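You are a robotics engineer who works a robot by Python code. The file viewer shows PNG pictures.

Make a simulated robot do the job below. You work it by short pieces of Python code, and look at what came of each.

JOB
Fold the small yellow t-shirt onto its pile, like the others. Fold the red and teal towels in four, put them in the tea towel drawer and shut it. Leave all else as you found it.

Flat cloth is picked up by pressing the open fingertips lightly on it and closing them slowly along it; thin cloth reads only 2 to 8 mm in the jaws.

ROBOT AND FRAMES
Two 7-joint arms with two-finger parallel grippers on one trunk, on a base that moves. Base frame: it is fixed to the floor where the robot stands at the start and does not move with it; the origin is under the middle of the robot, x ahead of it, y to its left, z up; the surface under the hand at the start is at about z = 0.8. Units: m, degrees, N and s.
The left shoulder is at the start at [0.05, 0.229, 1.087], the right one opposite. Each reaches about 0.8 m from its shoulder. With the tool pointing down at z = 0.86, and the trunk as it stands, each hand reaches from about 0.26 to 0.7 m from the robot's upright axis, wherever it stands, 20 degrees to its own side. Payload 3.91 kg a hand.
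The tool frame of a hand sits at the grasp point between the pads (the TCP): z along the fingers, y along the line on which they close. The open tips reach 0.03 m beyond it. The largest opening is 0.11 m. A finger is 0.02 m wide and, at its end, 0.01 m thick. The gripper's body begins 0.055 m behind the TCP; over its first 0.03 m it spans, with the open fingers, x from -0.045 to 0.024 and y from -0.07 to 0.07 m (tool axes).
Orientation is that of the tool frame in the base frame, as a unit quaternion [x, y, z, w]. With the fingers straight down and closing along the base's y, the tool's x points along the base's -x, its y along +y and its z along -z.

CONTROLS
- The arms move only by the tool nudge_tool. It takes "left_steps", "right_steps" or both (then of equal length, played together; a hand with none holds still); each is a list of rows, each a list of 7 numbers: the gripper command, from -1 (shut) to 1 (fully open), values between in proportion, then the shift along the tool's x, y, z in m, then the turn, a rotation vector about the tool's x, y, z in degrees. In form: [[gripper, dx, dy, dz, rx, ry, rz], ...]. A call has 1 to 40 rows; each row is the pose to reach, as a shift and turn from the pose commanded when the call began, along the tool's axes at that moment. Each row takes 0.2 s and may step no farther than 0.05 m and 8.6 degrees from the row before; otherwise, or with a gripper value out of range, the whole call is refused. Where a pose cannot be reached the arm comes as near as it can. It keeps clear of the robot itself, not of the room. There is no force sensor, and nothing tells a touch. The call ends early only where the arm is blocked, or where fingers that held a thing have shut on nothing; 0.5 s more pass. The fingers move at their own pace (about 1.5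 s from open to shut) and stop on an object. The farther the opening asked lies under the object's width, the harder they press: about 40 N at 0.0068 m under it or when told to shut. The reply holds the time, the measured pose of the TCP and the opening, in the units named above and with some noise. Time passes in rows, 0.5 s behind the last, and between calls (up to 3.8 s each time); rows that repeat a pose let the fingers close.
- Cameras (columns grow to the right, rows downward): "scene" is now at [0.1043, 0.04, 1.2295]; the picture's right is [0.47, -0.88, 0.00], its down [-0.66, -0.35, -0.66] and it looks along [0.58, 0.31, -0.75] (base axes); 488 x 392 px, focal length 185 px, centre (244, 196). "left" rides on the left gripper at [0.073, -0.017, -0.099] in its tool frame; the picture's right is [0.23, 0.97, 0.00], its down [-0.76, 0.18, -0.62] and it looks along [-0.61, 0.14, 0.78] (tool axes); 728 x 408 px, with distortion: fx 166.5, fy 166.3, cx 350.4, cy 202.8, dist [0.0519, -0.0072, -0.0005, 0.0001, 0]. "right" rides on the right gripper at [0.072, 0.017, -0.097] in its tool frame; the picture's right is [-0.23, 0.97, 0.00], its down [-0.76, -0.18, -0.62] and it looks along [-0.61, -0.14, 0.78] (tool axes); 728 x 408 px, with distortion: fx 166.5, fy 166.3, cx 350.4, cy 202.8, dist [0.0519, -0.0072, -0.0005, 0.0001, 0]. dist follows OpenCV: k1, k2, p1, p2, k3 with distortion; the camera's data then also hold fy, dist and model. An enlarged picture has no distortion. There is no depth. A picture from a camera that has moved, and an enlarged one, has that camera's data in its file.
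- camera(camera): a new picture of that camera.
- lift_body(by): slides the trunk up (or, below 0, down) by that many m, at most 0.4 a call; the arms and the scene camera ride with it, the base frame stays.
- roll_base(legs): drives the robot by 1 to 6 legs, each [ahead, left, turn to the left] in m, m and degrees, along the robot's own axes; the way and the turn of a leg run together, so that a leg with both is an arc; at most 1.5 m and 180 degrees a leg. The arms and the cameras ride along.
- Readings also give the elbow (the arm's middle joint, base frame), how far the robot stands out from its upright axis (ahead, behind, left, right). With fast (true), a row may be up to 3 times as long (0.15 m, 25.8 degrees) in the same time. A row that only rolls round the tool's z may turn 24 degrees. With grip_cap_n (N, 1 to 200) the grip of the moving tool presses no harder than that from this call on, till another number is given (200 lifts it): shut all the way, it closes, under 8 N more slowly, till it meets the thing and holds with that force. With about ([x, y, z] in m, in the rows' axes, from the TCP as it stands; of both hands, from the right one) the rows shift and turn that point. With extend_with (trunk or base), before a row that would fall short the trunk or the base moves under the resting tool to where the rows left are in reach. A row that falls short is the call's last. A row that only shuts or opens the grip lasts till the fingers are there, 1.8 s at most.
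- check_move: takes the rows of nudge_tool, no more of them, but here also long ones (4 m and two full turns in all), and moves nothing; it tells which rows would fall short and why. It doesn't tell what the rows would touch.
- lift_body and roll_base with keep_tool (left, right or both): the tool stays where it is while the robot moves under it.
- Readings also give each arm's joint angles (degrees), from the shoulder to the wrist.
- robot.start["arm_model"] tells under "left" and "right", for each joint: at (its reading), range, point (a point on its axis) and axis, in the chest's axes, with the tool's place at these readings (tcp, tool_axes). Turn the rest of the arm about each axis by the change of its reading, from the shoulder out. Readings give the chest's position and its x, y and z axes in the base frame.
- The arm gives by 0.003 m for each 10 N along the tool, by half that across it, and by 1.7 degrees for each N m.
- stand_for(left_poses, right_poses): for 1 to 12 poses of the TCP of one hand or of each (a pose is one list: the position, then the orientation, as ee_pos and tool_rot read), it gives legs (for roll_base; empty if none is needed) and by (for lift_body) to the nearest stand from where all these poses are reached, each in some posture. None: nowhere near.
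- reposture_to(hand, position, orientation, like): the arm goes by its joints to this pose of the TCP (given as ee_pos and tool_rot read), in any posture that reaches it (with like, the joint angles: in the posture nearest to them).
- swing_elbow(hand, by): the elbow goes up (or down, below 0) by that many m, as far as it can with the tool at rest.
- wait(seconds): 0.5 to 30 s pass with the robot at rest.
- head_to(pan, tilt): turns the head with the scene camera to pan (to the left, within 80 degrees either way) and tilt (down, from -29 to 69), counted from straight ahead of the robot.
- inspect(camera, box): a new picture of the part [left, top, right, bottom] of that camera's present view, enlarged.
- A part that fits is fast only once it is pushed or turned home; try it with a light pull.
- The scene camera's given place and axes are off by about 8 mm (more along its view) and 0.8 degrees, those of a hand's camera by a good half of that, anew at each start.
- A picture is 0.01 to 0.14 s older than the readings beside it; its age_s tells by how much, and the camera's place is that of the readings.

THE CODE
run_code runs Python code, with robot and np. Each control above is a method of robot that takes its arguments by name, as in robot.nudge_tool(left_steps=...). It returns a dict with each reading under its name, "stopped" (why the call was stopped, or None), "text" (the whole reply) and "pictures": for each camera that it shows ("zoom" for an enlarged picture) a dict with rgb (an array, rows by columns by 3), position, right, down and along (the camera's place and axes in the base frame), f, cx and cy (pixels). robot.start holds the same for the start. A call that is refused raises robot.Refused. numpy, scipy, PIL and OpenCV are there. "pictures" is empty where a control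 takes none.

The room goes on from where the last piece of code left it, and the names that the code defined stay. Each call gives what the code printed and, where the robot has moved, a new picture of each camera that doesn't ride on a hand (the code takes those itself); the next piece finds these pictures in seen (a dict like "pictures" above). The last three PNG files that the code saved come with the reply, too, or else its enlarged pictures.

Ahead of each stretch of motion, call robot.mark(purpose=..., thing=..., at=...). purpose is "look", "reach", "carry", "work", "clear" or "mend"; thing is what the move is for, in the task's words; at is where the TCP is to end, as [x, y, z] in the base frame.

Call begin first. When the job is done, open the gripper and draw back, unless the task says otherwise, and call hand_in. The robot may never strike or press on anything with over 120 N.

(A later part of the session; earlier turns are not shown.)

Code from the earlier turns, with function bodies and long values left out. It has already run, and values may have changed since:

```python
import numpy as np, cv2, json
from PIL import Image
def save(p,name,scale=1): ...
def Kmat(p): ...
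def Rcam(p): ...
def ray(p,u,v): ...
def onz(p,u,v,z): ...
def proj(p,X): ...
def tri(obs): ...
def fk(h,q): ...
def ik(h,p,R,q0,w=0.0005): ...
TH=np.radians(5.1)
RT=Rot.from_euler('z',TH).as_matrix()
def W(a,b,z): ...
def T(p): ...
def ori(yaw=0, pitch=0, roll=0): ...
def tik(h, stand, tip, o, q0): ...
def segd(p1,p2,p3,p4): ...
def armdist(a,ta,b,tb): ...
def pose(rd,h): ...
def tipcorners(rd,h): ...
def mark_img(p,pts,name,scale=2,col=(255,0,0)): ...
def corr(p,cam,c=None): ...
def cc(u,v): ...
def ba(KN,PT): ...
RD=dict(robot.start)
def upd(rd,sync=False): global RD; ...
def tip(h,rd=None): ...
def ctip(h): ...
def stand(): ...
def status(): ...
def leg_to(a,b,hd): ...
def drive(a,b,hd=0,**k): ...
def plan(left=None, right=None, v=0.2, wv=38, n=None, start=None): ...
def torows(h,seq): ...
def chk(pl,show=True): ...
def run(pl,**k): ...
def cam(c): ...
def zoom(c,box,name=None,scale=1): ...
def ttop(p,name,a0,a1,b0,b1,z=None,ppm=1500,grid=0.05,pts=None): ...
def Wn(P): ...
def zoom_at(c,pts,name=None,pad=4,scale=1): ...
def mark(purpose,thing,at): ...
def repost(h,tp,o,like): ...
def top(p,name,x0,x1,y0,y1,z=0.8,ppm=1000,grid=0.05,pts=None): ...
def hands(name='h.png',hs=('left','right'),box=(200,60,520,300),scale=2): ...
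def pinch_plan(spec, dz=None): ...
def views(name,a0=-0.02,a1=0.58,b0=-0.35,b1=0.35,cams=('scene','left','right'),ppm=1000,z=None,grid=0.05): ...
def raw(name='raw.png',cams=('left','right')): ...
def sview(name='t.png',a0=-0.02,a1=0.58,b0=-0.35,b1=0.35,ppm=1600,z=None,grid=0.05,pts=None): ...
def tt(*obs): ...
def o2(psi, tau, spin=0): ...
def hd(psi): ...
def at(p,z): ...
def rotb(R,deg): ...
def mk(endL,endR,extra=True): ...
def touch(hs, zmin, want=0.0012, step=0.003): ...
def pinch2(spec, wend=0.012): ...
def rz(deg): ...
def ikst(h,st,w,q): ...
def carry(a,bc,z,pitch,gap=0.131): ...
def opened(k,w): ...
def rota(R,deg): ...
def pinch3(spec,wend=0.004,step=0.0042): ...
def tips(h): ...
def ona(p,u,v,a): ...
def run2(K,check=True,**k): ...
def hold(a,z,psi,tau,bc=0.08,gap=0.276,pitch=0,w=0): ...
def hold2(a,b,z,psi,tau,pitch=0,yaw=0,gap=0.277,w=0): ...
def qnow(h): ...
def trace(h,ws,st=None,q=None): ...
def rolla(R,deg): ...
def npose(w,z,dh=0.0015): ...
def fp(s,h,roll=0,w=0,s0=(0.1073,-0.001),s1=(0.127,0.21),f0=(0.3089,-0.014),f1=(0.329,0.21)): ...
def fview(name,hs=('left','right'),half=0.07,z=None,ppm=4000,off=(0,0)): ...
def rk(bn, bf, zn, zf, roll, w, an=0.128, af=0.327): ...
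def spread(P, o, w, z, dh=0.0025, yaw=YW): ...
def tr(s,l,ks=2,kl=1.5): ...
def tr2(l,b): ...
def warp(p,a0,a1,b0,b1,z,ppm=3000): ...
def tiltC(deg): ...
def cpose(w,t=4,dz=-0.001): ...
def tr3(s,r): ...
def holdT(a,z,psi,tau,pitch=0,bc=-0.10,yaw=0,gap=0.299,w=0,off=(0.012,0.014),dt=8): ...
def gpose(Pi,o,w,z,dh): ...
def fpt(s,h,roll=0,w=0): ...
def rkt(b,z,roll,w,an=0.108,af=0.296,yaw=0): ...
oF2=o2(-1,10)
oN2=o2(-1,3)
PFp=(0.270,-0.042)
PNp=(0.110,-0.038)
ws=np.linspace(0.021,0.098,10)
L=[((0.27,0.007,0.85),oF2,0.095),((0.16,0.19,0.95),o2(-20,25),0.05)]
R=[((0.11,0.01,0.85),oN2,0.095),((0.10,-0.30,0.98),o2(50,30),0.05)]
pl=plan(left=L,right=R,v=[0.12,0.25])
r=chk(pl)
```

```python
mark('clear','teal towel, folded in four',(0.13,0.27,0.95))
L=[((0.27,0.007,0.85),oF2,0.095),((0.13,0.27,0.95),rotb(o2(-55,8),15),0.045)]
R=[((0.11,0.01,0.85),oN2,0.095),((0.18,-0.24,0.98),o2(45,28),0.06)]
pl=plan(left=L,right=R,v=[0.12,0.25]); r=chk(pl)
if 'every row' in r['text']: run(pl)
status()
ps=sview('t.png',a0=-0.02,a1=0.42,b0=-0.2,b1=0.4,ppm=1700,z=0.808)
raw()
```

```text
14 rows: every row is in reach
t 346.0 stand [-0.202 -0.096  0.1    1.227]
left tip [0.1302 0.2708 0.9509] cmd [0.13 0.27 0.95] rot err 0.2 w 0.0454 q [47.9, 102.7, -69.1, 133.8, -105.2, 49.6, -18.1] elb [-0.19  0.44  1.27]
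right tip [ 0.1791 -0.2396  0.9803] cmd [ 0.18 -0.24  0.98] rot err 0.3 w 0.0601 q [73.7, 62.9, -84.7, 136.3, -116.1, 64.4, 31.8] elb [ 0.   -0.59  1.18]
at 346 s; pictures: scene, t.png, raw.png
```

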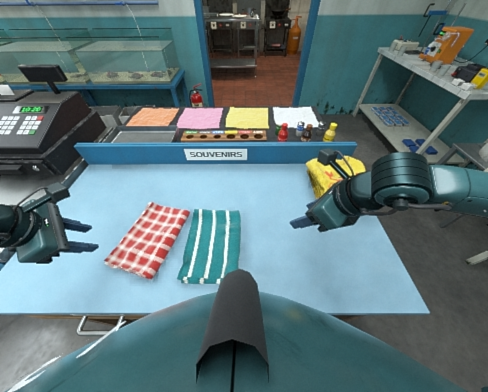

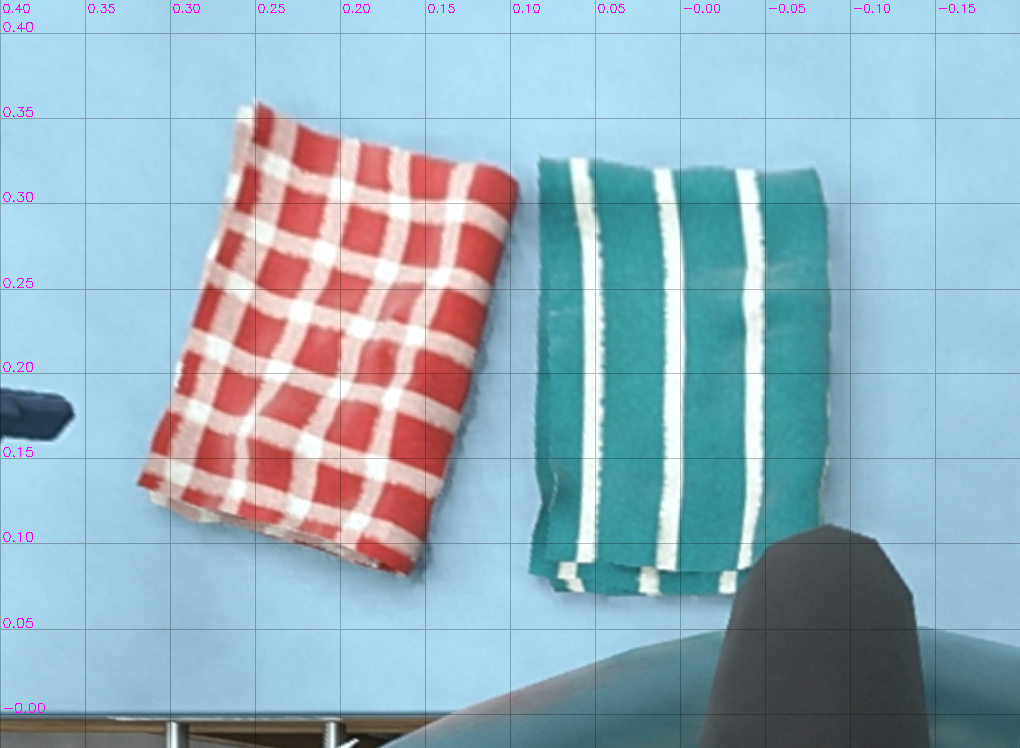

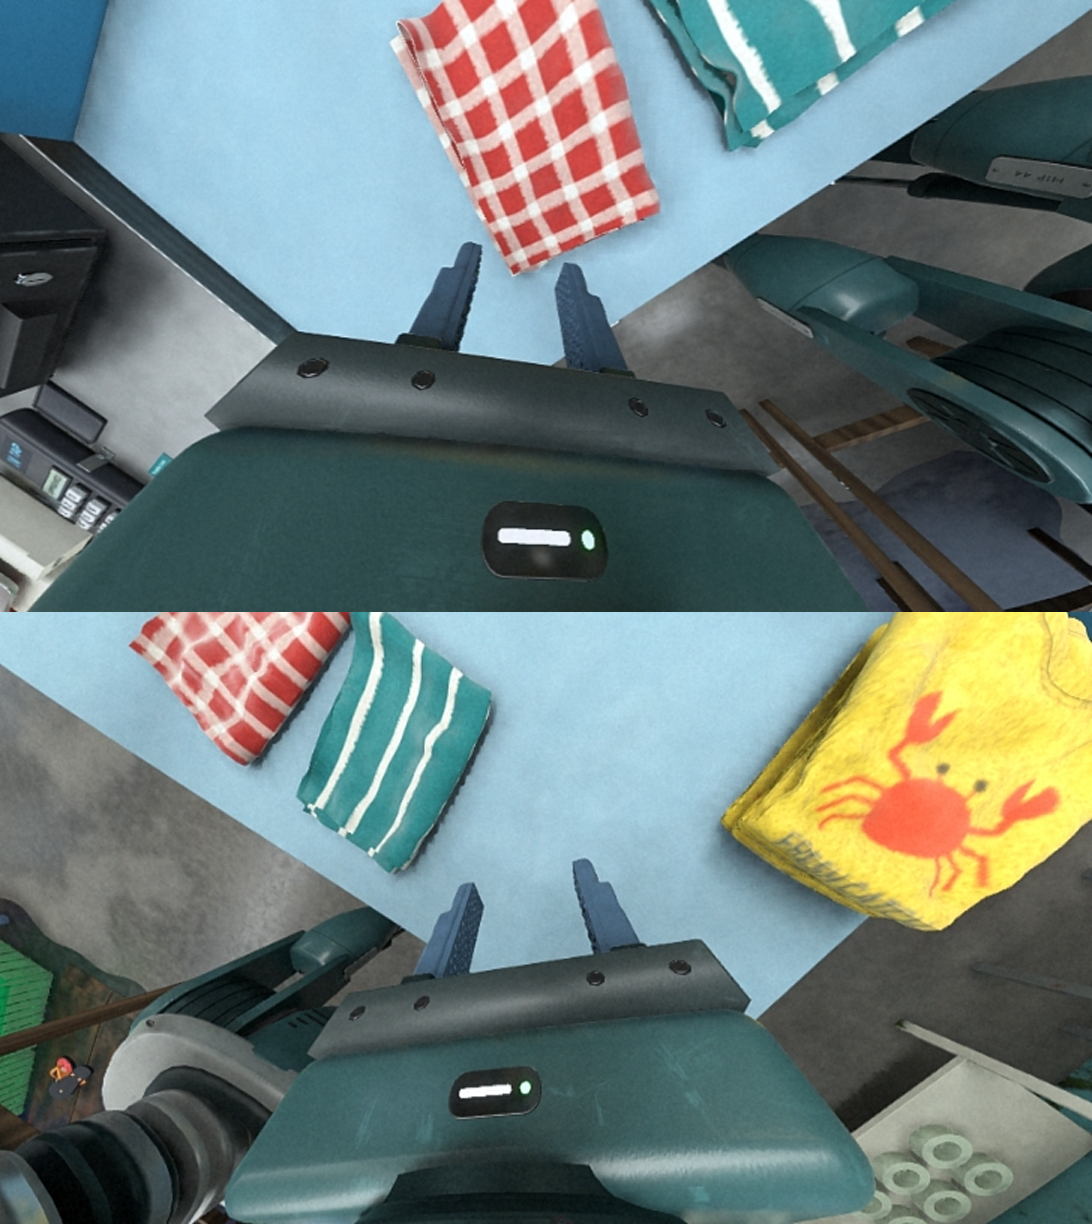

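```python
pl_=cam('left'); st=stand()
zh0=zoom_at('scene',[(a,b,z) for a in(-0.06,0.01) for b in(0.2,0.42) for z in(0.68,0.8)],'z.png',scale=2)
for n,u,v in[('hip disc',965/1.5,440/1.5),('knee outer',775/1.5,320/1.5)]:
    for z in(0.4,0.5,0.6,0.7,0.8):
        X=T(onz(pl_,u,v,z)); print(n,z,(X-np.array([st[0],st[1],0])).round(3))
keys=[((-0.028,0.305,0.712),rotb(o2(-90,0),45),0),((-0.2,0.305,0.712),rotb(o2(-90,0),45),0),((-0.38,0.305,0.712),rotb(o2(-90,0),45),0),((-0.1,0.25,0.9),o2(-50,15),0),((0.2,0.14,0.80),o2(-13,15),0),((0.02,0.3,0.81),o2(-90,15),0),((-0.3,0.3,0.68),o2(-90,15),0),((0.0,0.15,0.9),o2(-40,20),0),((0.195,-0.065,0.80),o2(0,22),0),((0.02,0.3,0.81),o2(-90,22),0),((-0.13,0.3,0.68),o2(-90,22),0)]
for s in[(-0.27,-0.19,20,1.227),(-0.25,-0.18,10,1.227),(-0.24,-0.18,0,1.227)]:
    print(s)
    for (q,e),k in zip(trace('left',keys,st=s,q=RD['left_joint angles']),keys): print('  ',k[0],q,round(e,4))
```

```text
hip disc 0.4 [-0.772 -0.075  0.4  ]
hip disc 0.5 [-0.611 -0.016  0.5  ]
hip disc 0.6 [-0.451  0.042  0.6  ]
hip disc 0.7 [-0.29   0.101  0.7  ]
hip disc 0.8 [-0.129  0.16   0.8  ]
knee outer 0.4 [-0.216  0.097  0.4  ]
knee outer 0.5 [-0.136  0.131  0.5  ]
knee outer 0.6 [-0.056  0.165  0.6  ]
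knee outer 0.7 [0.025 0.199 0.7  ]
knee outer 0.8 [0.105 0.233 0.8  ]
(-0.27, -0.19, 20, 1.227)
   (-0.028, 0.305, 0.712) [  -7.   64.  -40.   90. -157.    3.  -57.] 0.0
   (-0.2, 0.305, 0.712) [ -56.   63.   -6.   93. -153.  -15.  -71.] 0.0
   (-0.38, 0.305, 0.712) [ -64.   71.  -30.   77. -127.  -52.  -89.] 0.0
   (-0.1, 0.25, 0.9) [-28. 122. -18. 124. -68.  24. -52.] 0.0
   (0.2, 0.14, 0.8) [-64. 145.  26. 105. -91.  16.  31.] 0.1293
   (0.02, 0.3, 0.81) [ -64.  145.   -5.   94. -162.  -24.   21.] 0.0498
   (-0.3, 0.3, 0.68) [ -64.   99.  -21.  101. -162.   -4.  -29.] 0.0492
   (0.0, 0.15, 0.9) [ -53.  132.   16.  126. -100.   20.    8.] 0.0
   (0.195, -0.065, 0.8) [ -64.  145.   37.  122. -124.   21.   83.] 0.2119
   (0.02, 0.3, 0.81) [ -64.  145.   -6.   91. -162.  -31.   22.] 0.0534
   (-0.13, 0.3, 0.68) [ -64.  119.  -12.  104. -162.  -11.   -6.] 0.1095
(-0.25, -0.18, 10, 1.227)
   (-0.028, 0.305, 0.712) [  15.   79.  -90.   95.  -76.  -30. -117.] 0.0
   (-0.2, 0.305, 0.712) [  -1.   81. -101.   92.  -90.  -57. -105.] 0.0
   (-0.38, 0.305, 0.712) [-31.  68. -95.  68. -95. -80. -96.] 0.0
   (-0.1, 0.25, 0.9) [ -38.  145.  -44.  132. -103.  -20.  -12.] 0.0
   (0.2, 0.14, 0.8) [ -64.  145.   17.  106. -100.   14.   48.] 0.0722
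   (0.02, 0.3, 0.81) [ -64.  141.  -15.   95. -162.  -26.   22.] 0.0083
   (-0.3, 0.3, 0.68) [  50.   85. -145.   91. -162.  -11.  -25.] 0.0019
   (0.0, 0.15, 0.9) [  82.   91. -112.  137. -113.   50.   -1.] 0.0
   (0.195, -0.065, 0.8) [  61.   23.  -97.   97. -141.   70.   76.] 0.0
   (0.02, 0.3, 0.81) [  47.   79.  -80.   87.  -72.   61. -104.] 0.0
   (-0.13, 0.3, 0.68) [  23.   79.  -87.   82.  -56.   35. -129.] 0.0
(-0.24, -0.18, 0, 1.227)
   (-0.028, 0.305, 0.712) [  14.   82. -105.   95.  -76.  -47. -108.] 0.0
   (-0.2, 0.305, 0.712) [  -7.   74. -112.   87.  -81.  -75. -101.] 0.0
   (-0.38, 0.305, 0.712) [ -35.   53. -107.   55.  -80.  -94.  -90.] 0.0
   (-0.1, 0.25, 0.9) [-47. 143. -61. 134. -92. -40. -27.] 0.0
   (0.2, 0.14, 0.8) [-64. 145.   5. 108.  51. -10. -97.] 0.0302
   (0.02, 0.3, 0.81) [ -52.  123.  -25.   99.   -2.   23. -147.] 0.0
   (-0.3, 0.3, 0.68) [ -38.   84.  -68.   88. -129.  -20.  -55.] 0.0
   (0.0, 0.15, 0.9) [  -1.  116.  -52.  142. -132.   19.   25.] 0.0028
   (0.195, -0.065, 0.8) [  29.   30.  -60.  108. -159.   85.   61.] 0.0
   (0.02, 0.3, 0.81) [  33.   94.  -79.   93.  -59.   48. -112.] 0.0
   (-0.13, 0.3, 0.68) [   6.   85.  -86.   83.  -23.   25. -155.] 0.0
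at 346 s; pictures: z.png
```

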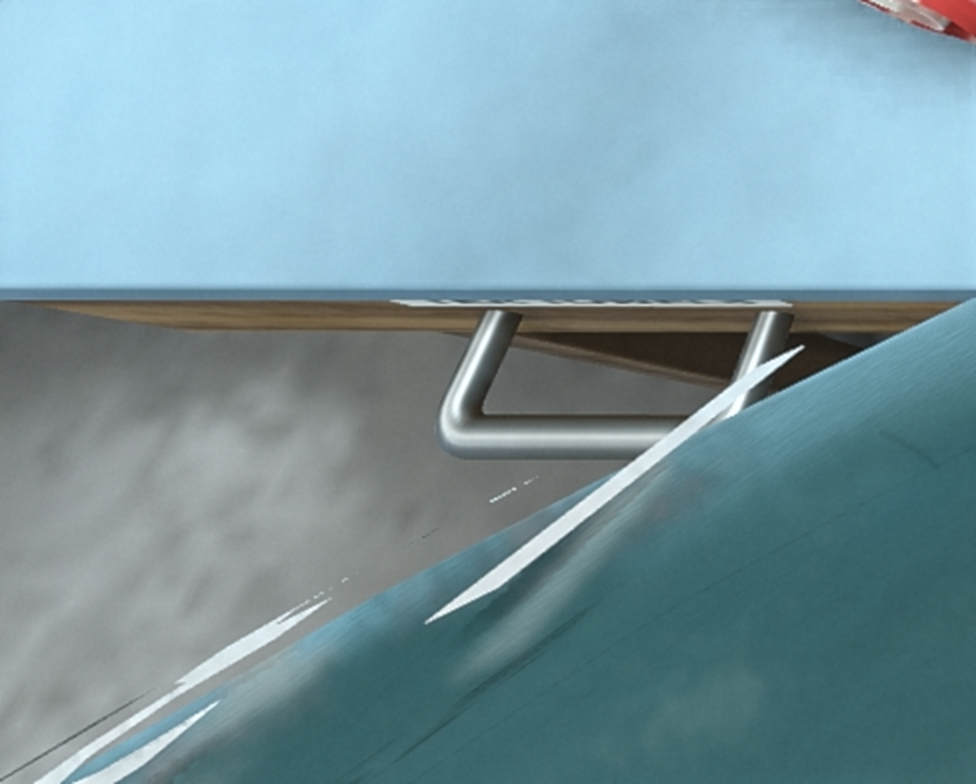

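```python
mark('reach','tea towel drawer, handle',(-0.03,0.305,0.715))
rd=drive(-0.255,-0.20,8); status()
hp=[(a,b,z) for a in(-0.06,0.01) for b in(0.2,0.42) for z in(0.68,0.8)]
zh1=zoom_at('scene',hp,'z.png',scale=2)
raw()
```

```text
t 347.8 stand [-0.261 -0.203  7.7    1.226]
left tip [0.0236 0.2057 0.9512] cmd [0.0236 0.2057 0.9512] rot err 0.0 w 0.0454 q [47.9, 102.6, -69.1, 133.8, -105.3, 49.7, -18.0] elb [-0.31  0.33  1.26]
right tip [ 0.1406 -0.2936  0.98  ] cmd [ 0.1406 -0.2936  0.98  ] rot err 0.0 w 0.0601 q [73.7, 62.9, -84.7, 136.3, -116.1, 64.5, 31.9] elb [ 0.01 -0.67  1.18]
at 348 s; pictures: scene, z.png, raw.png
```

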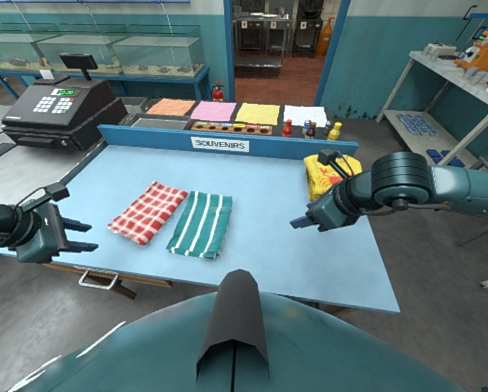

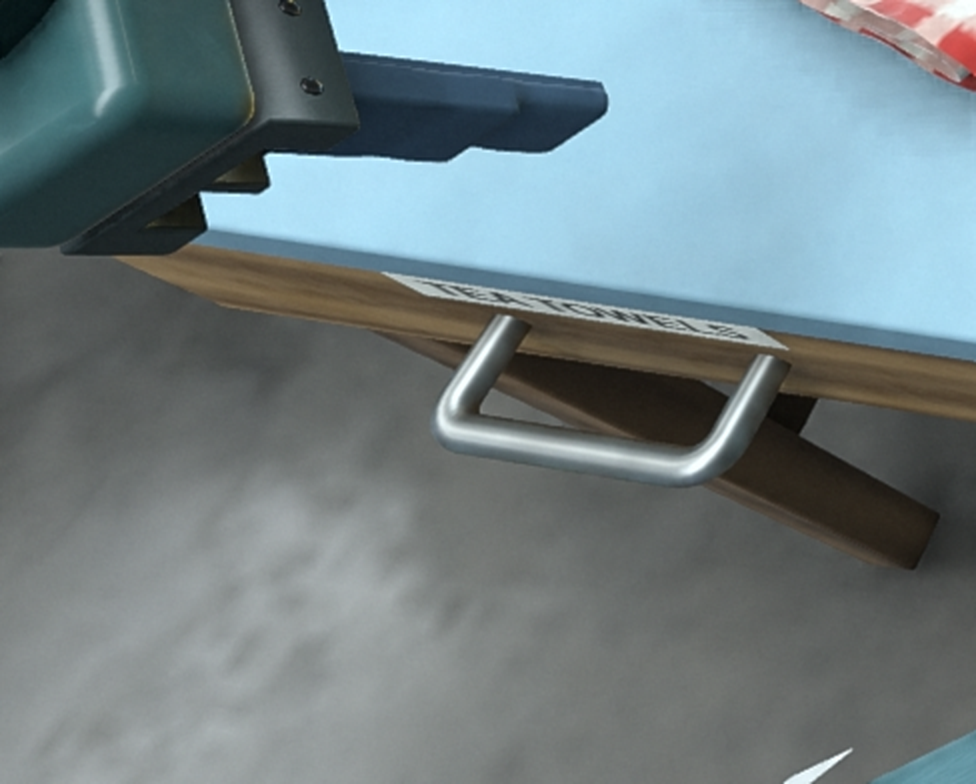

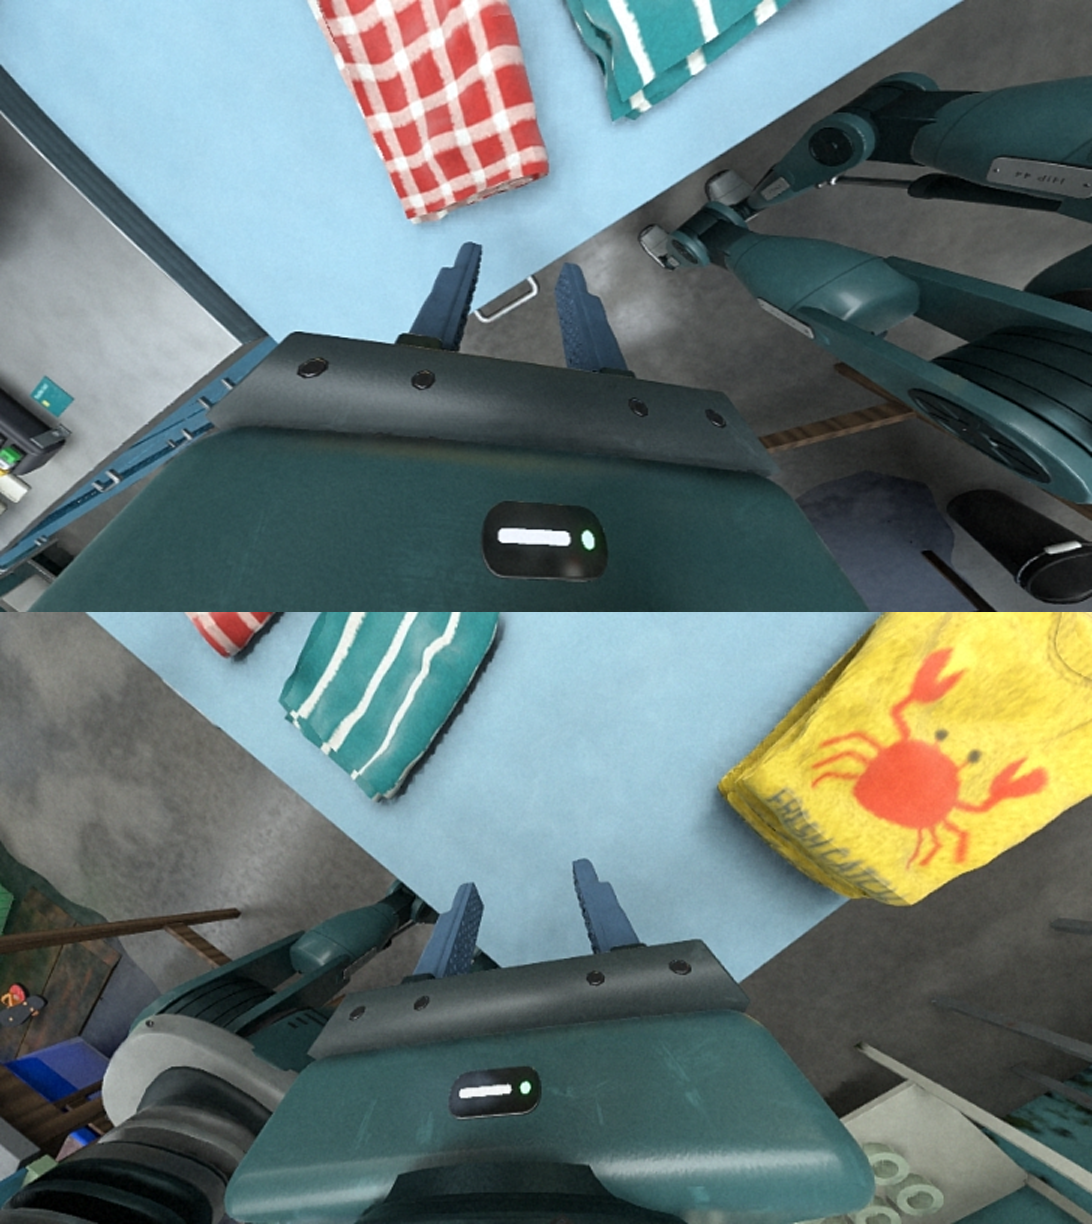

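```python
zl=zoom('left',(305,175,370,222),'zl.png',1.5)
print(T(zl['position']),T(zh1['position']))
```

```text
[0.03324169 0.17130463 1.09053084] [-0.13026541 -0.19004419  1.35454836]
at 348 s; pictures: zl.png
```

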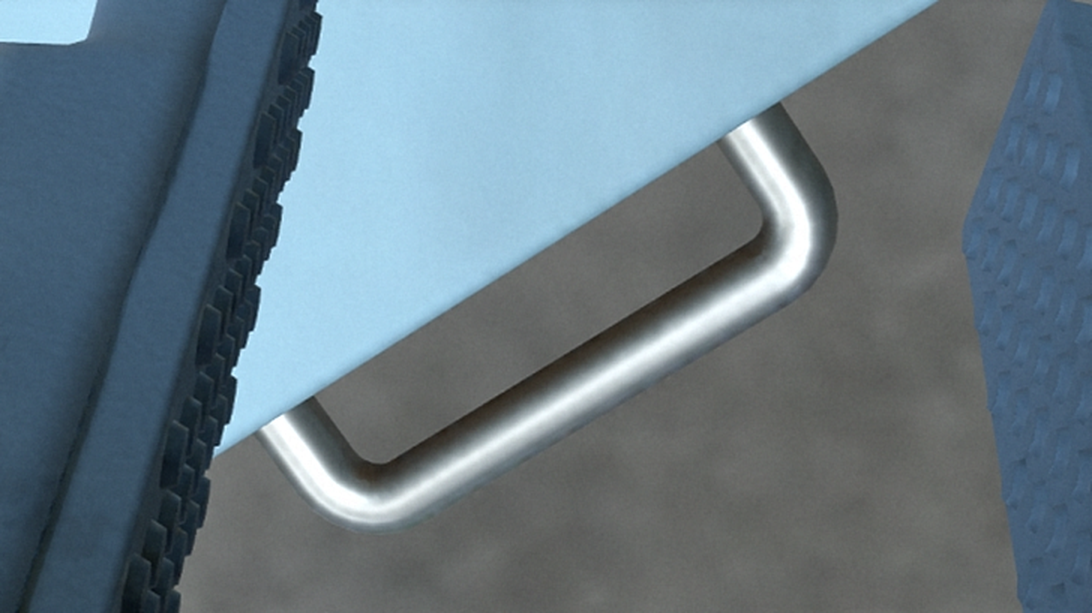

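```python
A=tt((zh1,452/2,424/2),(zl,365/1.5,497/1.5)); B=tt((zh1,700/2,466/2),(zl,795/1.5,252/1.5)); print(A,B)
print(tt((zh1,452/2,424/2),(zh0,460/2,430/2)))
for n,u,v in[('front TL',120,257),('front BL',218,302),('post L',515,322),('post R',772,362)]: print(n,np.round(ona(zh1,u/2,v/2,0.003),3))
```

```text
(array([-0.0347,  0.3597,  0.7176]), [0.0044, 0.0044]) (array([-0.0361,  0.2628,  0.7132]), [0.0054, 0.0054])
(array([-0.0319,  0.3579,  0.7146]), [0.0003, 0.0003])
front TL [0.003 0.511 0.733]
front BL [0.003 0.513 0.682]
post L [0.003 0.35  0.726]
post R [0.003 0.245 0.725]
at 348 s; pictures: none, as the robot has not moved
```

```python
oH=rotb(o2(-90,0),45); zH=(RT.T@oH)[:,2]; H=np.array([-0.035,0.308,0.716])
Lh=[((-0.06,0.27,0.875),rotb(o2(-75,4),33),0.04),(H-zH*0.045,oH,0.036)]
rest=[(H+zH*0.012,oH,0.036),(H+zH*0.012+np.array([-0.2,0,0]),oH,0),(H+zH*0.012+np.array([-0.37,0,0]),oH,0)]
r=chk(plan(left=Lh+rest,v=0.2))
for q,e in trace('left',Lh+rest,q=RD['left_joint angles']): print(q,round(e,4))
```

```text
22 rows: every row is in reach
[  52.  114. -106.  126. -137.    7.  -40.] 0.0
[  37.   88. -118.   99.  -83.  -36. -106.] 0.0
[  37.   78. -116.   90.  -80.  -34. -105.] 0.0
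[  10.   78. -121.   85.  -88.  -65.  -98.] 0.0
[ -20.   62. -119.   58.  -82.  -90.  -89.] 0.0
at 348 s; pictures: scene
```

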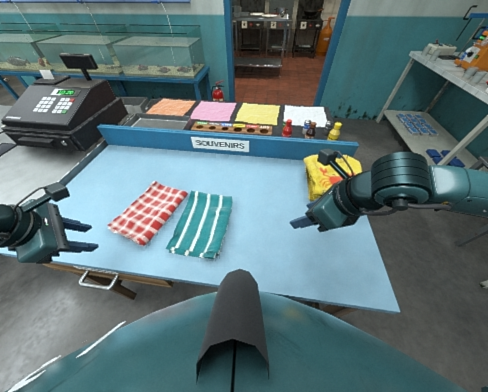

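```python
run(plan(left=Lh,v=[0.2,0.15])); status()
zl2=zoom_at('left',[(a,b,z) for a in(-0.09,0.01) for b in(0.24,0.38) for z in(0.69,0.77)],'zl.png',scale=1.5)
zh2=zoom_at('scene',[(a,b,z) for a in(-0.1,0.01) for b in(0.2,0.42) for z in(0.68,0.8)],'z.png',scale=2)
print(T(zl2['position']))
print(np.round(proj(zl2,Wn([(-0.035,0.36,0.716),(-0.035,0.262,0.716),(-0.035,0.308,0.716)]))*1.5))
```

```text
time: 350.3
left_ee_pos: [0.2355, 0.5548, 0.8283]
left_tool_rot: [0.723, -0.599, 0.254, -0.234]
left_gripper_width: 0.0363
left_joint angles: [91.8, 115.5, -146.7, 112.2, -155.6, 0.9, -45.4]
left_elbow: [-0.0758, 0.524, 1.206]
left hand out of reach, approached as far as the arm can: row 9 (row 9: joint 3, 5 at its end (1 is at the shoulder); short by 0.03 m and 4.0 degrees)
right_ee_pos: [0.5056, -0.0248, 1.0065]
right_tool_rot: [0.85, 0.468, 0.212, -0.118]
right_gripper_width: 0.0601
right_joint angles: [73.7, 62.9, -84.7, 136.3, -116.1, 64.5, 31.9]
right_elbow: [0.418, -0.3978, 1.1839]
left joints allow a turn about the tool's z of: [130.0, -230.0]
trunk travel left (down, up): [-0.447, 0.056]
robot x, y, heading: [0.1049, 0.0409, 12.8]
stands out: [0.42, 0.3, 0.58, 0.55]
chest position: [0.1093, 0.0397, 1.2265]
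chest axes: [[0.9748, 0.223, 0.0], [-0.223, 0.9748, 0.0], [0.0, 0.0, 1.0]]
head pan, tilt: [0.0, 50.0]
t 350.3 stand [-0.261 -0.204  7.7    1.226]
left tip [-0.066   0.2959  0.8055] cmd [-0.066   0.2959  0.8055] rot err 0.0 w 0.0363 q [91.8, 115.5, -146.7, 112.2, -155.6, 0.9, -45.4] elb [-0.4   0.29  1.21]
right tip [ 0.1406 -0.2935  0.98  ] cmd [ 0.1406 -0.2936  0.98  ] rot err 0.0 w 0.0601 q [73.7, 62.9, -84.7, 136.3, -116.1, 64.5, 31.9] elb [ 0.01 -0.67  1.18]
[-0.13228608  0.23004163  0.91538787]
[[478. 421.]
 [582. 182.]
 [526. 308.]]
at 350 s; pictures: scene, zl.png, z.png
```

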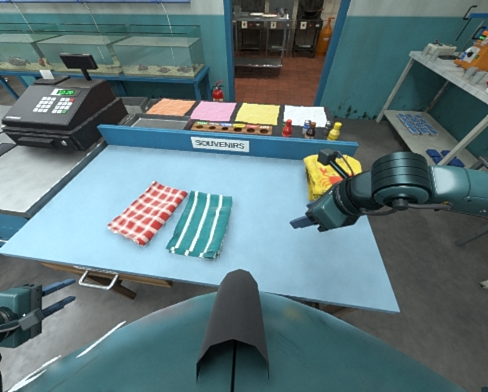

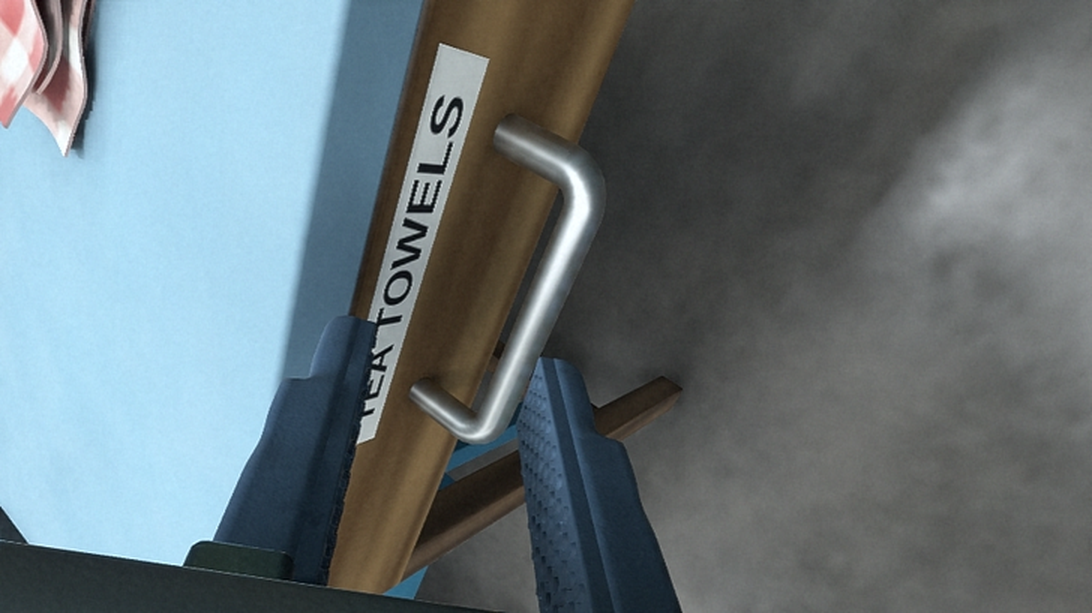

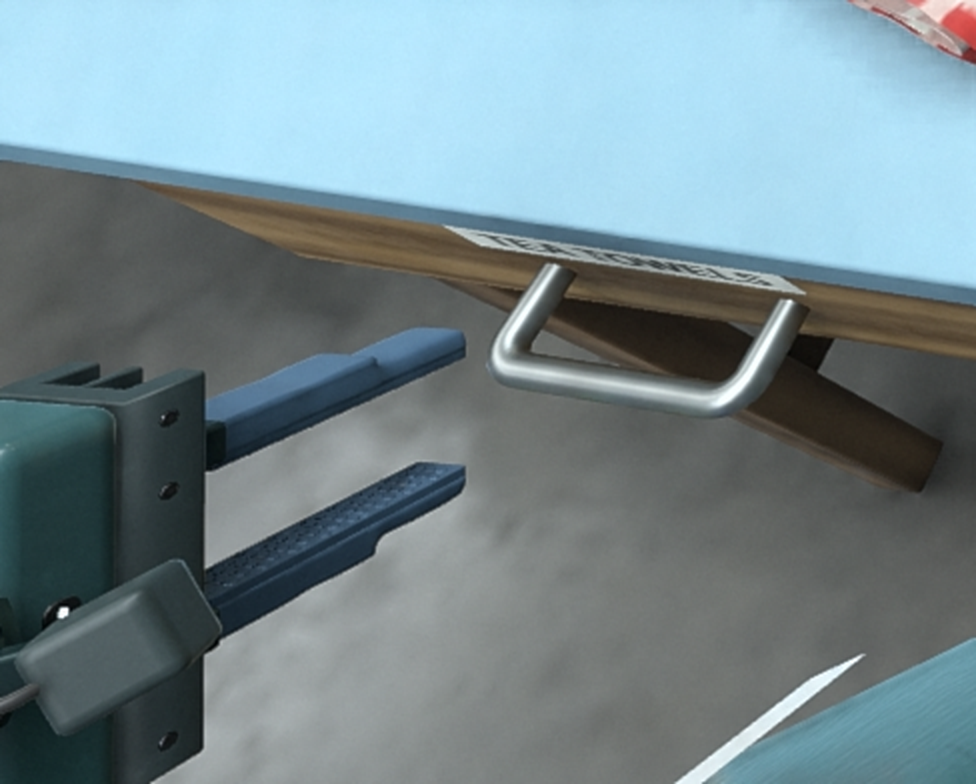

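```python
print(tt((zl,365/1.5,497/1.5),(zl2,480/1.5,430/1.5)),tt((zl,795/1.5,252/1.5),(zl2,588/1.5,188/1.5)))
print(tt((zh2,507/2,366/2),(zl2,480/1.5,430/1.5)),tt((zh2,722/2,398/2),(zl2,588/1.5,188/1.5)))
q0=np.array(RD['left_joint angles']); st=stand()
pre=(H-zH*0.045,oH,0.036)
q1,e=ikst('left',st,pre,np.array([50,90,-125,100,-85,-30,-105.])); print(q1.round(),e)
def tip_of(h,q,st):
    P,Q,_=fk(h,q); Rb=rz(np.degrees(TH)+st[2]); c=W(st[0],st[1],st[3]); return T(Rb@(P+0.03*Q[:,2])+c),RT.T@Rb@Q
for s in np.linspace(0,1,7):
    t,Q=tip_of('left',q0+(q1-q0)*s,st); print(round(s,2),t.round(3),Q[:,2].round(2))
r=chk(plan(left=[pre]+rest,v=0.12))
```

```text
(array([-0.0378,  0.3635,  0.7164]), [0.0006, 0.0006]) (array([-0.0394,  0.2635,  0.7195]), [0.0013, 0.0013])
(array([-0.0296,  0.3741,  0.6961]), [0.002, 0.002]) (array([-0.0324,  0.265 ,  0.7065]), [0.0013, 0.0013])
[  45.   88. -126.   99.  -83.  -36. -106.] 3.5903559016962176e-08
0.0 [-0.07   0.297  0.806] [ 0.65 -0.02 -0.76]
0.17 [-0.074  0.294  0.802] [ 0.64 -0.09 -0.77]
0.33 [-0.074  0.292  0.799] [ 0.64 -0.13 -0.76]
0.5 [-0.07   0.292  0.793] [ 0.66 -0.14 -0.74]
0.67 [-0.065  0.295  0.783] [ 0.68 -0.13 -0.72]
0.83 [-0.063  0.3    0.768] [ 0.7  -0.08 -0.71]
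1.0 [-0.067  0.308  0.748] [ 0.71  0.   -0.71]
23 rows: left hand would fall short: row 1, 2, 3, 4, 5, 6 (row 1: joint 3, 5 at its end (1 is at the shoulder); short by 0.022 m and 3.0 degrees; another posture of the arm reaches the last pose; with extend_with the robot looks for a place from which the rows are in reach)
at 350 s; pictures: scene
```

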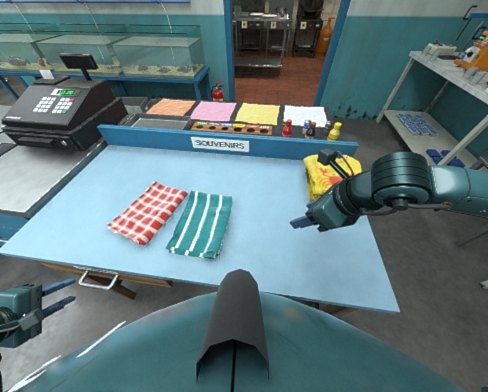

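```python
H=np.array([-0.038,0.313,0.718])
pre=(H-zH*0.045,oH,0.036)
q1,e=ikst('left',st,pre,q1)
rd=repost('left',pre[0],oH,q1); status()
zl3=zoom_at('left',[(a,b,z) for a in(-0.09,0.01) for b in(0.25,0.38) for z in(0.70,0.76)],'zl.png',scale=1.5)
print(np.round(proj(zl3,Wn([(-0.038,0.363,0.718),(-0.038,0.263,0.718),H]))*1.5))
rest=[(H+zH*0.012,oH,0.036),(H+zH*0.012+np.array([-0.2,0,0]),oH,0),(H+zH*0.012+np.array([-0.37,0,0]),oH,0)]
r=chk(plan(left=rest,v=0.12))
```

```text
t 352.5 stand [-0.261 -0.204  7.7    1.226]
left tip [-0.0706  0.313   0.7499] cmd [-0.0698  0.313   0.7498] rot err 0.3 w 0.0363 q [53.1, 88.5, -135.1, 98.3, -85.6, -36.8, -103.6] elb [-0.27  0.34  1.2 ]
right tip [ 0.1406 -0.2935  0.9801] cmd [ 0.1406 -0.2936  0.98  ] rot err 0.0 w 0.0601 q [73.7, 62.9, -84.6, 136.3, -116.1, 64.5, 31.9] elb [ 0.01 -0.67  1.18]
[[489. 431.]
 [556. 143.]
 [517. 311.]]
20 rows: every row is in reach
at 353 s; pictures: scene, zl.png
```

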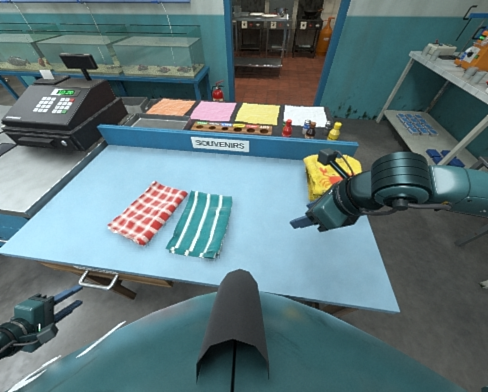

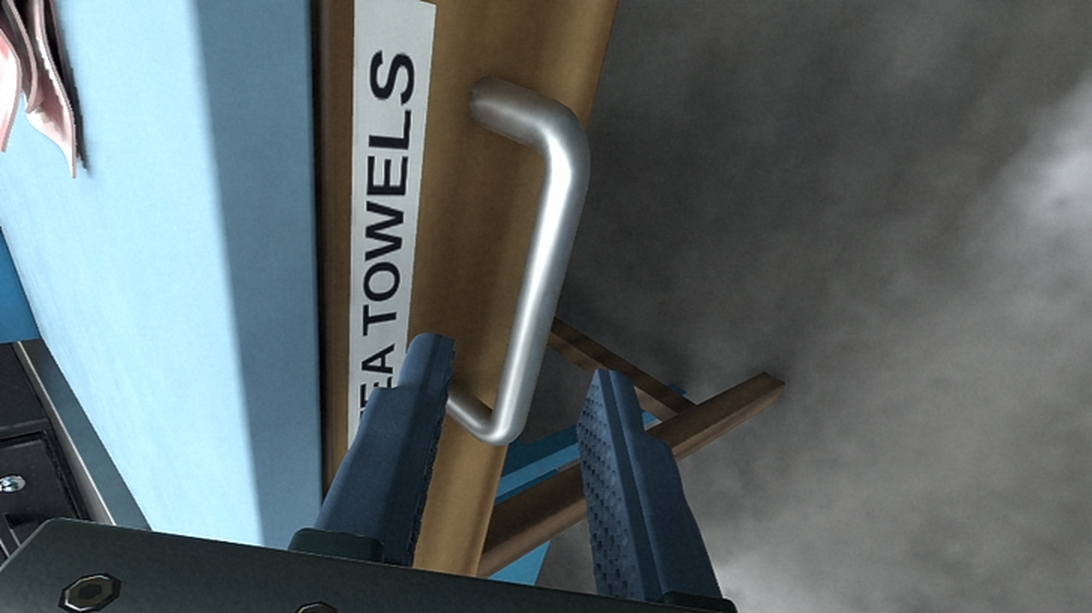

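```python
H=np.array([-0.041,0.313,0.715]); GH=H+zH*0.013
mark('reach','tea towel drawer, handle',GH)
run(plan(left=[(GH,oH,0.034),(GH,oH,0.0),(GH,oH,0.0)],n=[4,3,1]),grip_cap_n=200); status()
if RD['left_gripper_width']>0.006:
    mark('work','tea towel drawer, pull open',GH+np.array([-0.33,0,0]))
    run(plan(left=[(GH+np.array([-0.015,0,0]),oH,0),(GH+np.array([-0.12,0,0]),oH,0)],v=[0.04,0.11])); status()
raw(cams=('left',))
p=cam('scene'); save(p,'s.png',2)
```

```text
t 355.0 stand [-0.261 -0.204  7.7    1.226]
left tip [-0.0314  0.3128  0.7068] cmd [-0.0318  0.313   0.7058] rot err 0.6 w 0.0137 q [41.0, 77.9, -122.8, 88.4, -81.1, -37.0, -101.9] elb [-0.23  0.33  1.16]
right tip [ 0.1406 -0.2937  0.9799] cmd [ 0.1406 -0.2936  0.98  ] rot err 0.0 w 0.0601 q [73.7, 62.9, -84.7, 136.3, -116.1, 64.5, 31.9] elb [ 0.01 -0.67  1.18]
t 356.8 stand [-0.261 -0.204  7.7    1.226]
left tip [-0.1438  0.3128  0.7073] cmd [-0.1518  0.313   0.7058] rot err 1.5 w 0.0137 q [23.4, 79.8, -122.1, 87.4, -87.0, -54.8, -98.4] elb [-0.26  0.33  1.16]
right tip [ 0.1409 -0.2939  0.9795] cmd [ 0.1406 -0.2936  0.98  ] rot err 0.2 w 0.0601 q [73.7, 62.9, -84.6, 136.3, -116.0, 64.6, 31.9] elb [ 0.01 -0.67  1.18]
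at 357 s; pictures: scene, raw.png, s.png
```

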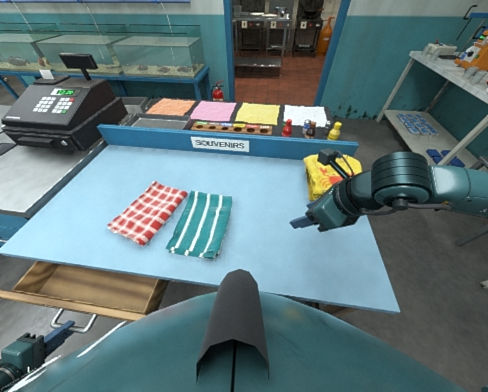

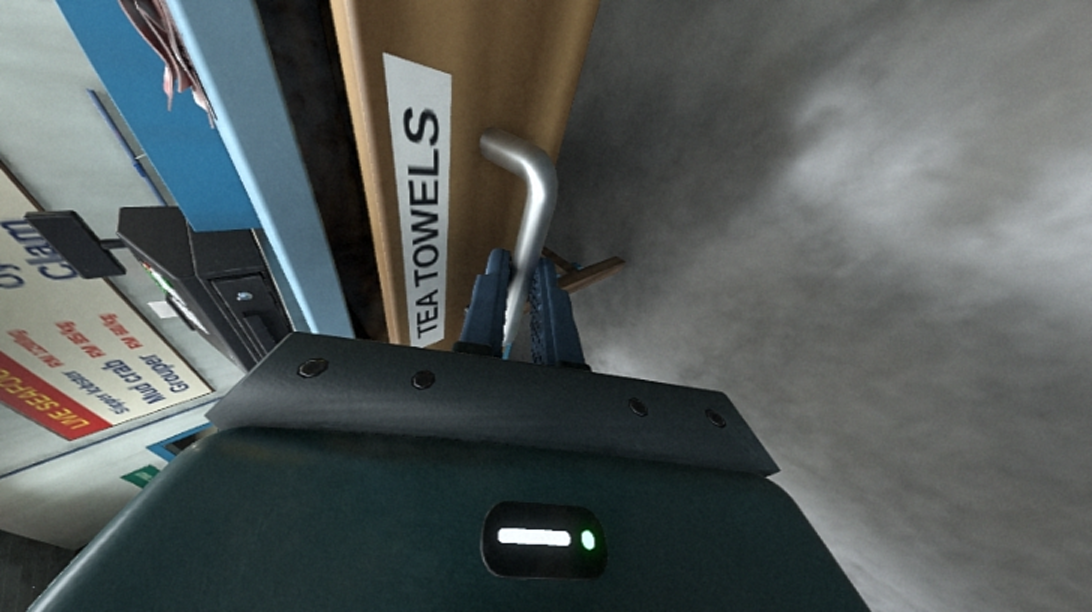

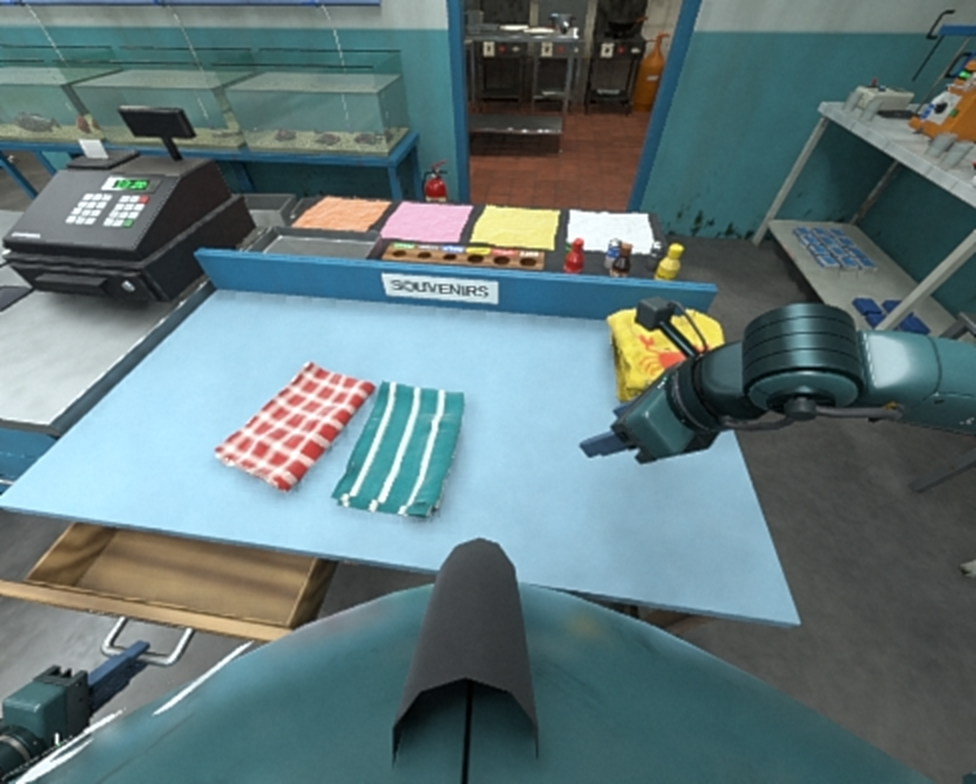

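```python
run(plan(left=[(GH+np.array([-0.23,0,0]),oH,0)],v=0.11)); status()
zd=zoom('scene',(0,250,190,392),'z.png',2)
raw(cams=('left',))
```

```text
t 358.2 stand [-0.261 -0.204  7.7    1.226]
left tip [-0.254   0.313   0.7074] cmd [-0.2618  0.313   0.7058] rot err 1.5 w 0.0137 q [7.8, 74.4, -126.3, 79.1, -86.0, -73.9, -95.1] elb [-0.28  0.32  1.13]
right tip [ 0.1411 -0.2939  0.9797] cmd [ 0.1406 -0.2936  0.98  ] rot err 0.2 w 0.0601 q [73.8, 62.9, -84.6, 136.3, -116.0, 64.6, 31.9] elb [ 0.01 -0.67  1.18]
at 358 s; pictures: scene, z.png, raw.png
```

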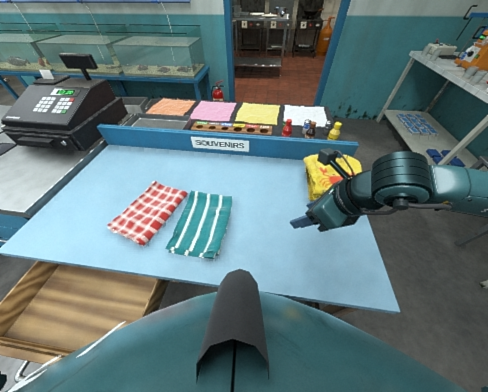

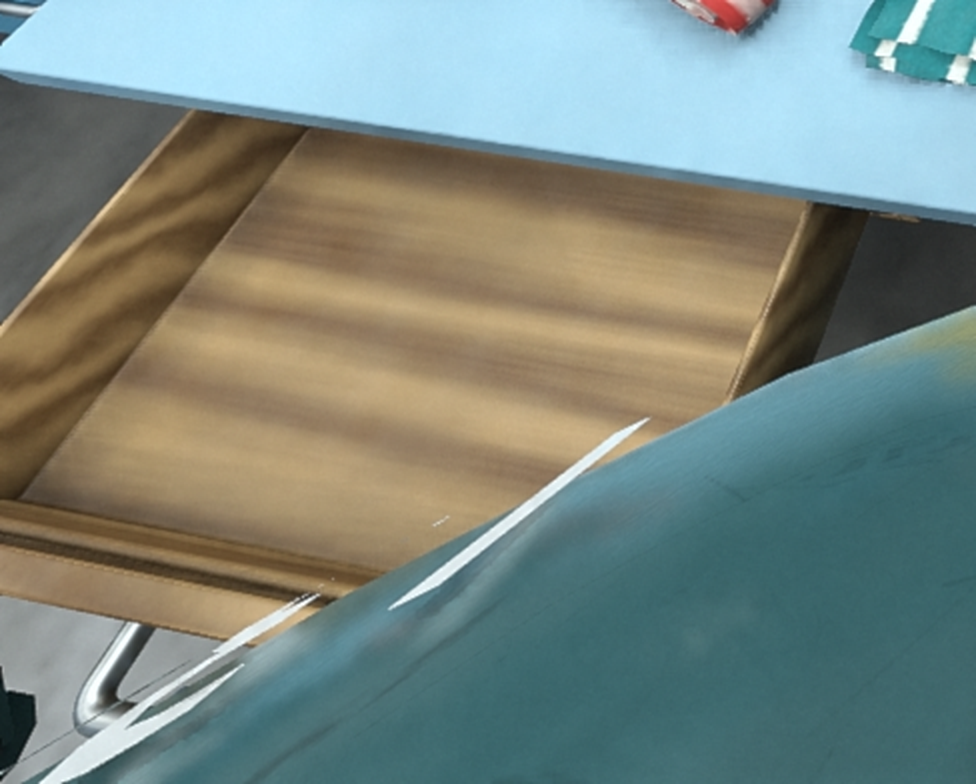

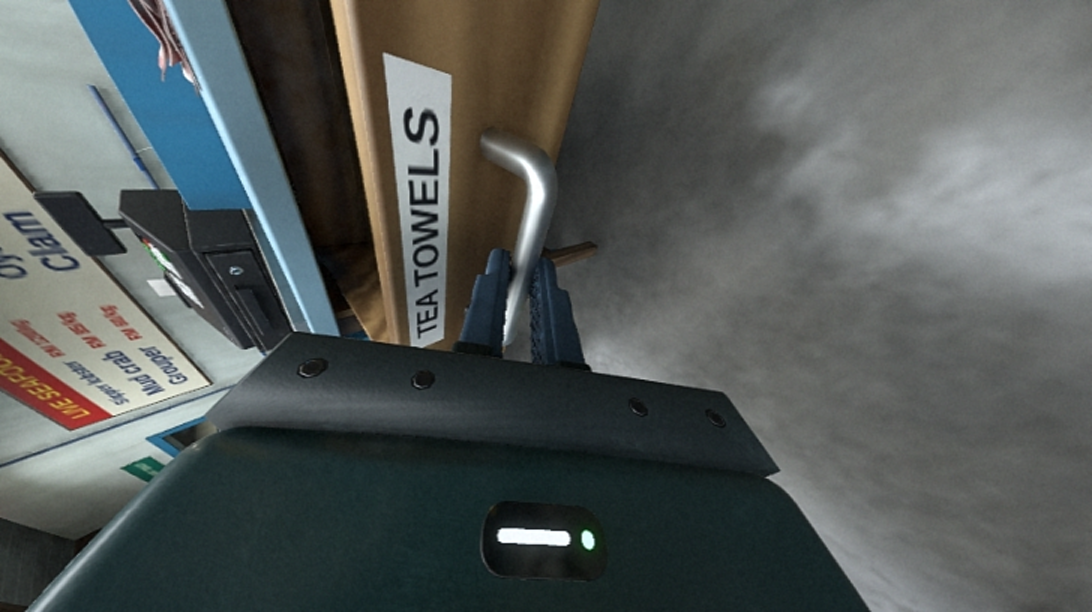

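```python
zl4=zoom('left',(150,60,290,240),'zl.png',1.5)
print(T(zl4['position']))
def onb(p,u,v,b):
    X0=T(p['position']); X1=T(onz(p,u,v,0.5)); return X0+(X1-X0)*(b-X0[1])/(X1[1]-X0[1])
for n,u,v in[('left wall top',192,112),('left wall top near',0,330),('floor-left far',308,128),('floor-left near',22,498),('right wall top in',806,203),('right wall bottom',866,210)]:
    print(n,[np.round(T(onz(zd,u/2,v/2,z)),3).tolist() for z in(0.66,0.68,0.75,0.765)])
```

```text
[-0.33499481  0.24201873  0.80358487]
left wall top [[0.025, 0.621, 0.66], [0.021, 0.598, 0.68], [0.005, 0.516, 0.75], [0.002, 0.498, 0.765]]
left wall top near [[-0.117, 0.623, 0.66], [-0.118, 0.599, 0.68], [-0.119, 0.517, 0.75], [-0.119, 0.5, 0.765]]
floor-left far [[0.026, 0.527, 0.66], [0.022, 0.506, 0.68], [0.006, 0.434, 0.75], [0.003, 0.419, 0.765]]
floor-left near [[-0.191, 0.526, 0.66], [-0.189, 0.505, 0.68], [-0.183, 0.433, 0.75], [-0.181, 0.417, 0.765]]
right wall top in [[0.027, 0.145, 0.66], [0.022, 0.135, 0.68], [0.006, 0.101, 0.75], [0.003, 0.094, 0.765]]
right wall bottom [[0.028, 0.102, 0.66], [0.023, 0.093, 0.68], [0.007, 0.064, 0.75], [0.004, 0.058, 0.765]]
at 358 s; pictures: zl.png
```

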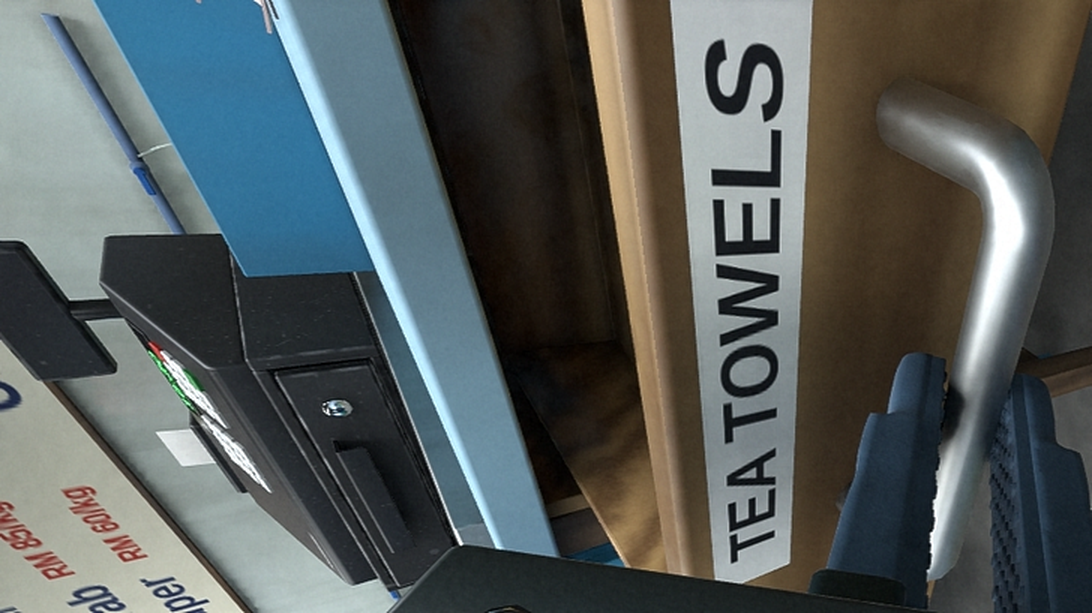

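```python
for b in(0.50,0.515):
    for n,u,v in[('back corner',560,345),('back corner floor',612,340),('wall top a',520,385),('wall top b',600,520)]:
        X0=T(zl4['position']); d=RT.T@(np.array(zl4['along'])+np.array(zl4['right'])*(u/1.5-zl4['cx'])/zl4['f']+np.array(zl4['down'])*(v/1.5-zl4['cy'])/zl4['f'])
        print(b,n,(X0+d*(b-X0[1])/d[1]).round(3))
im=zl4['rgb'].astype(float); Image.fromarray(np.clip((im/255)**0.45*255,0,255).astype(np.uint8)).resize((1092,612)).save('g.png')
```

```text
0.5 back corner [0.131 0.5   0.713]
0.5 back corner floor [0.129 0.5   0.679]
0.5 wall top a [0.086 0.5   0.748]
0.5 wall top b [-0.06  0.5   0.75]
0.515 back corner [0.159 0.515 0.707]
0.515 back corner floor [0.156 0.515 0.672]
0.515 wall top a [0.111 0.515 0.745]
0.515 wall top b [-0.044  0.515  0.746]
at 358 s; pictures: g.png
```

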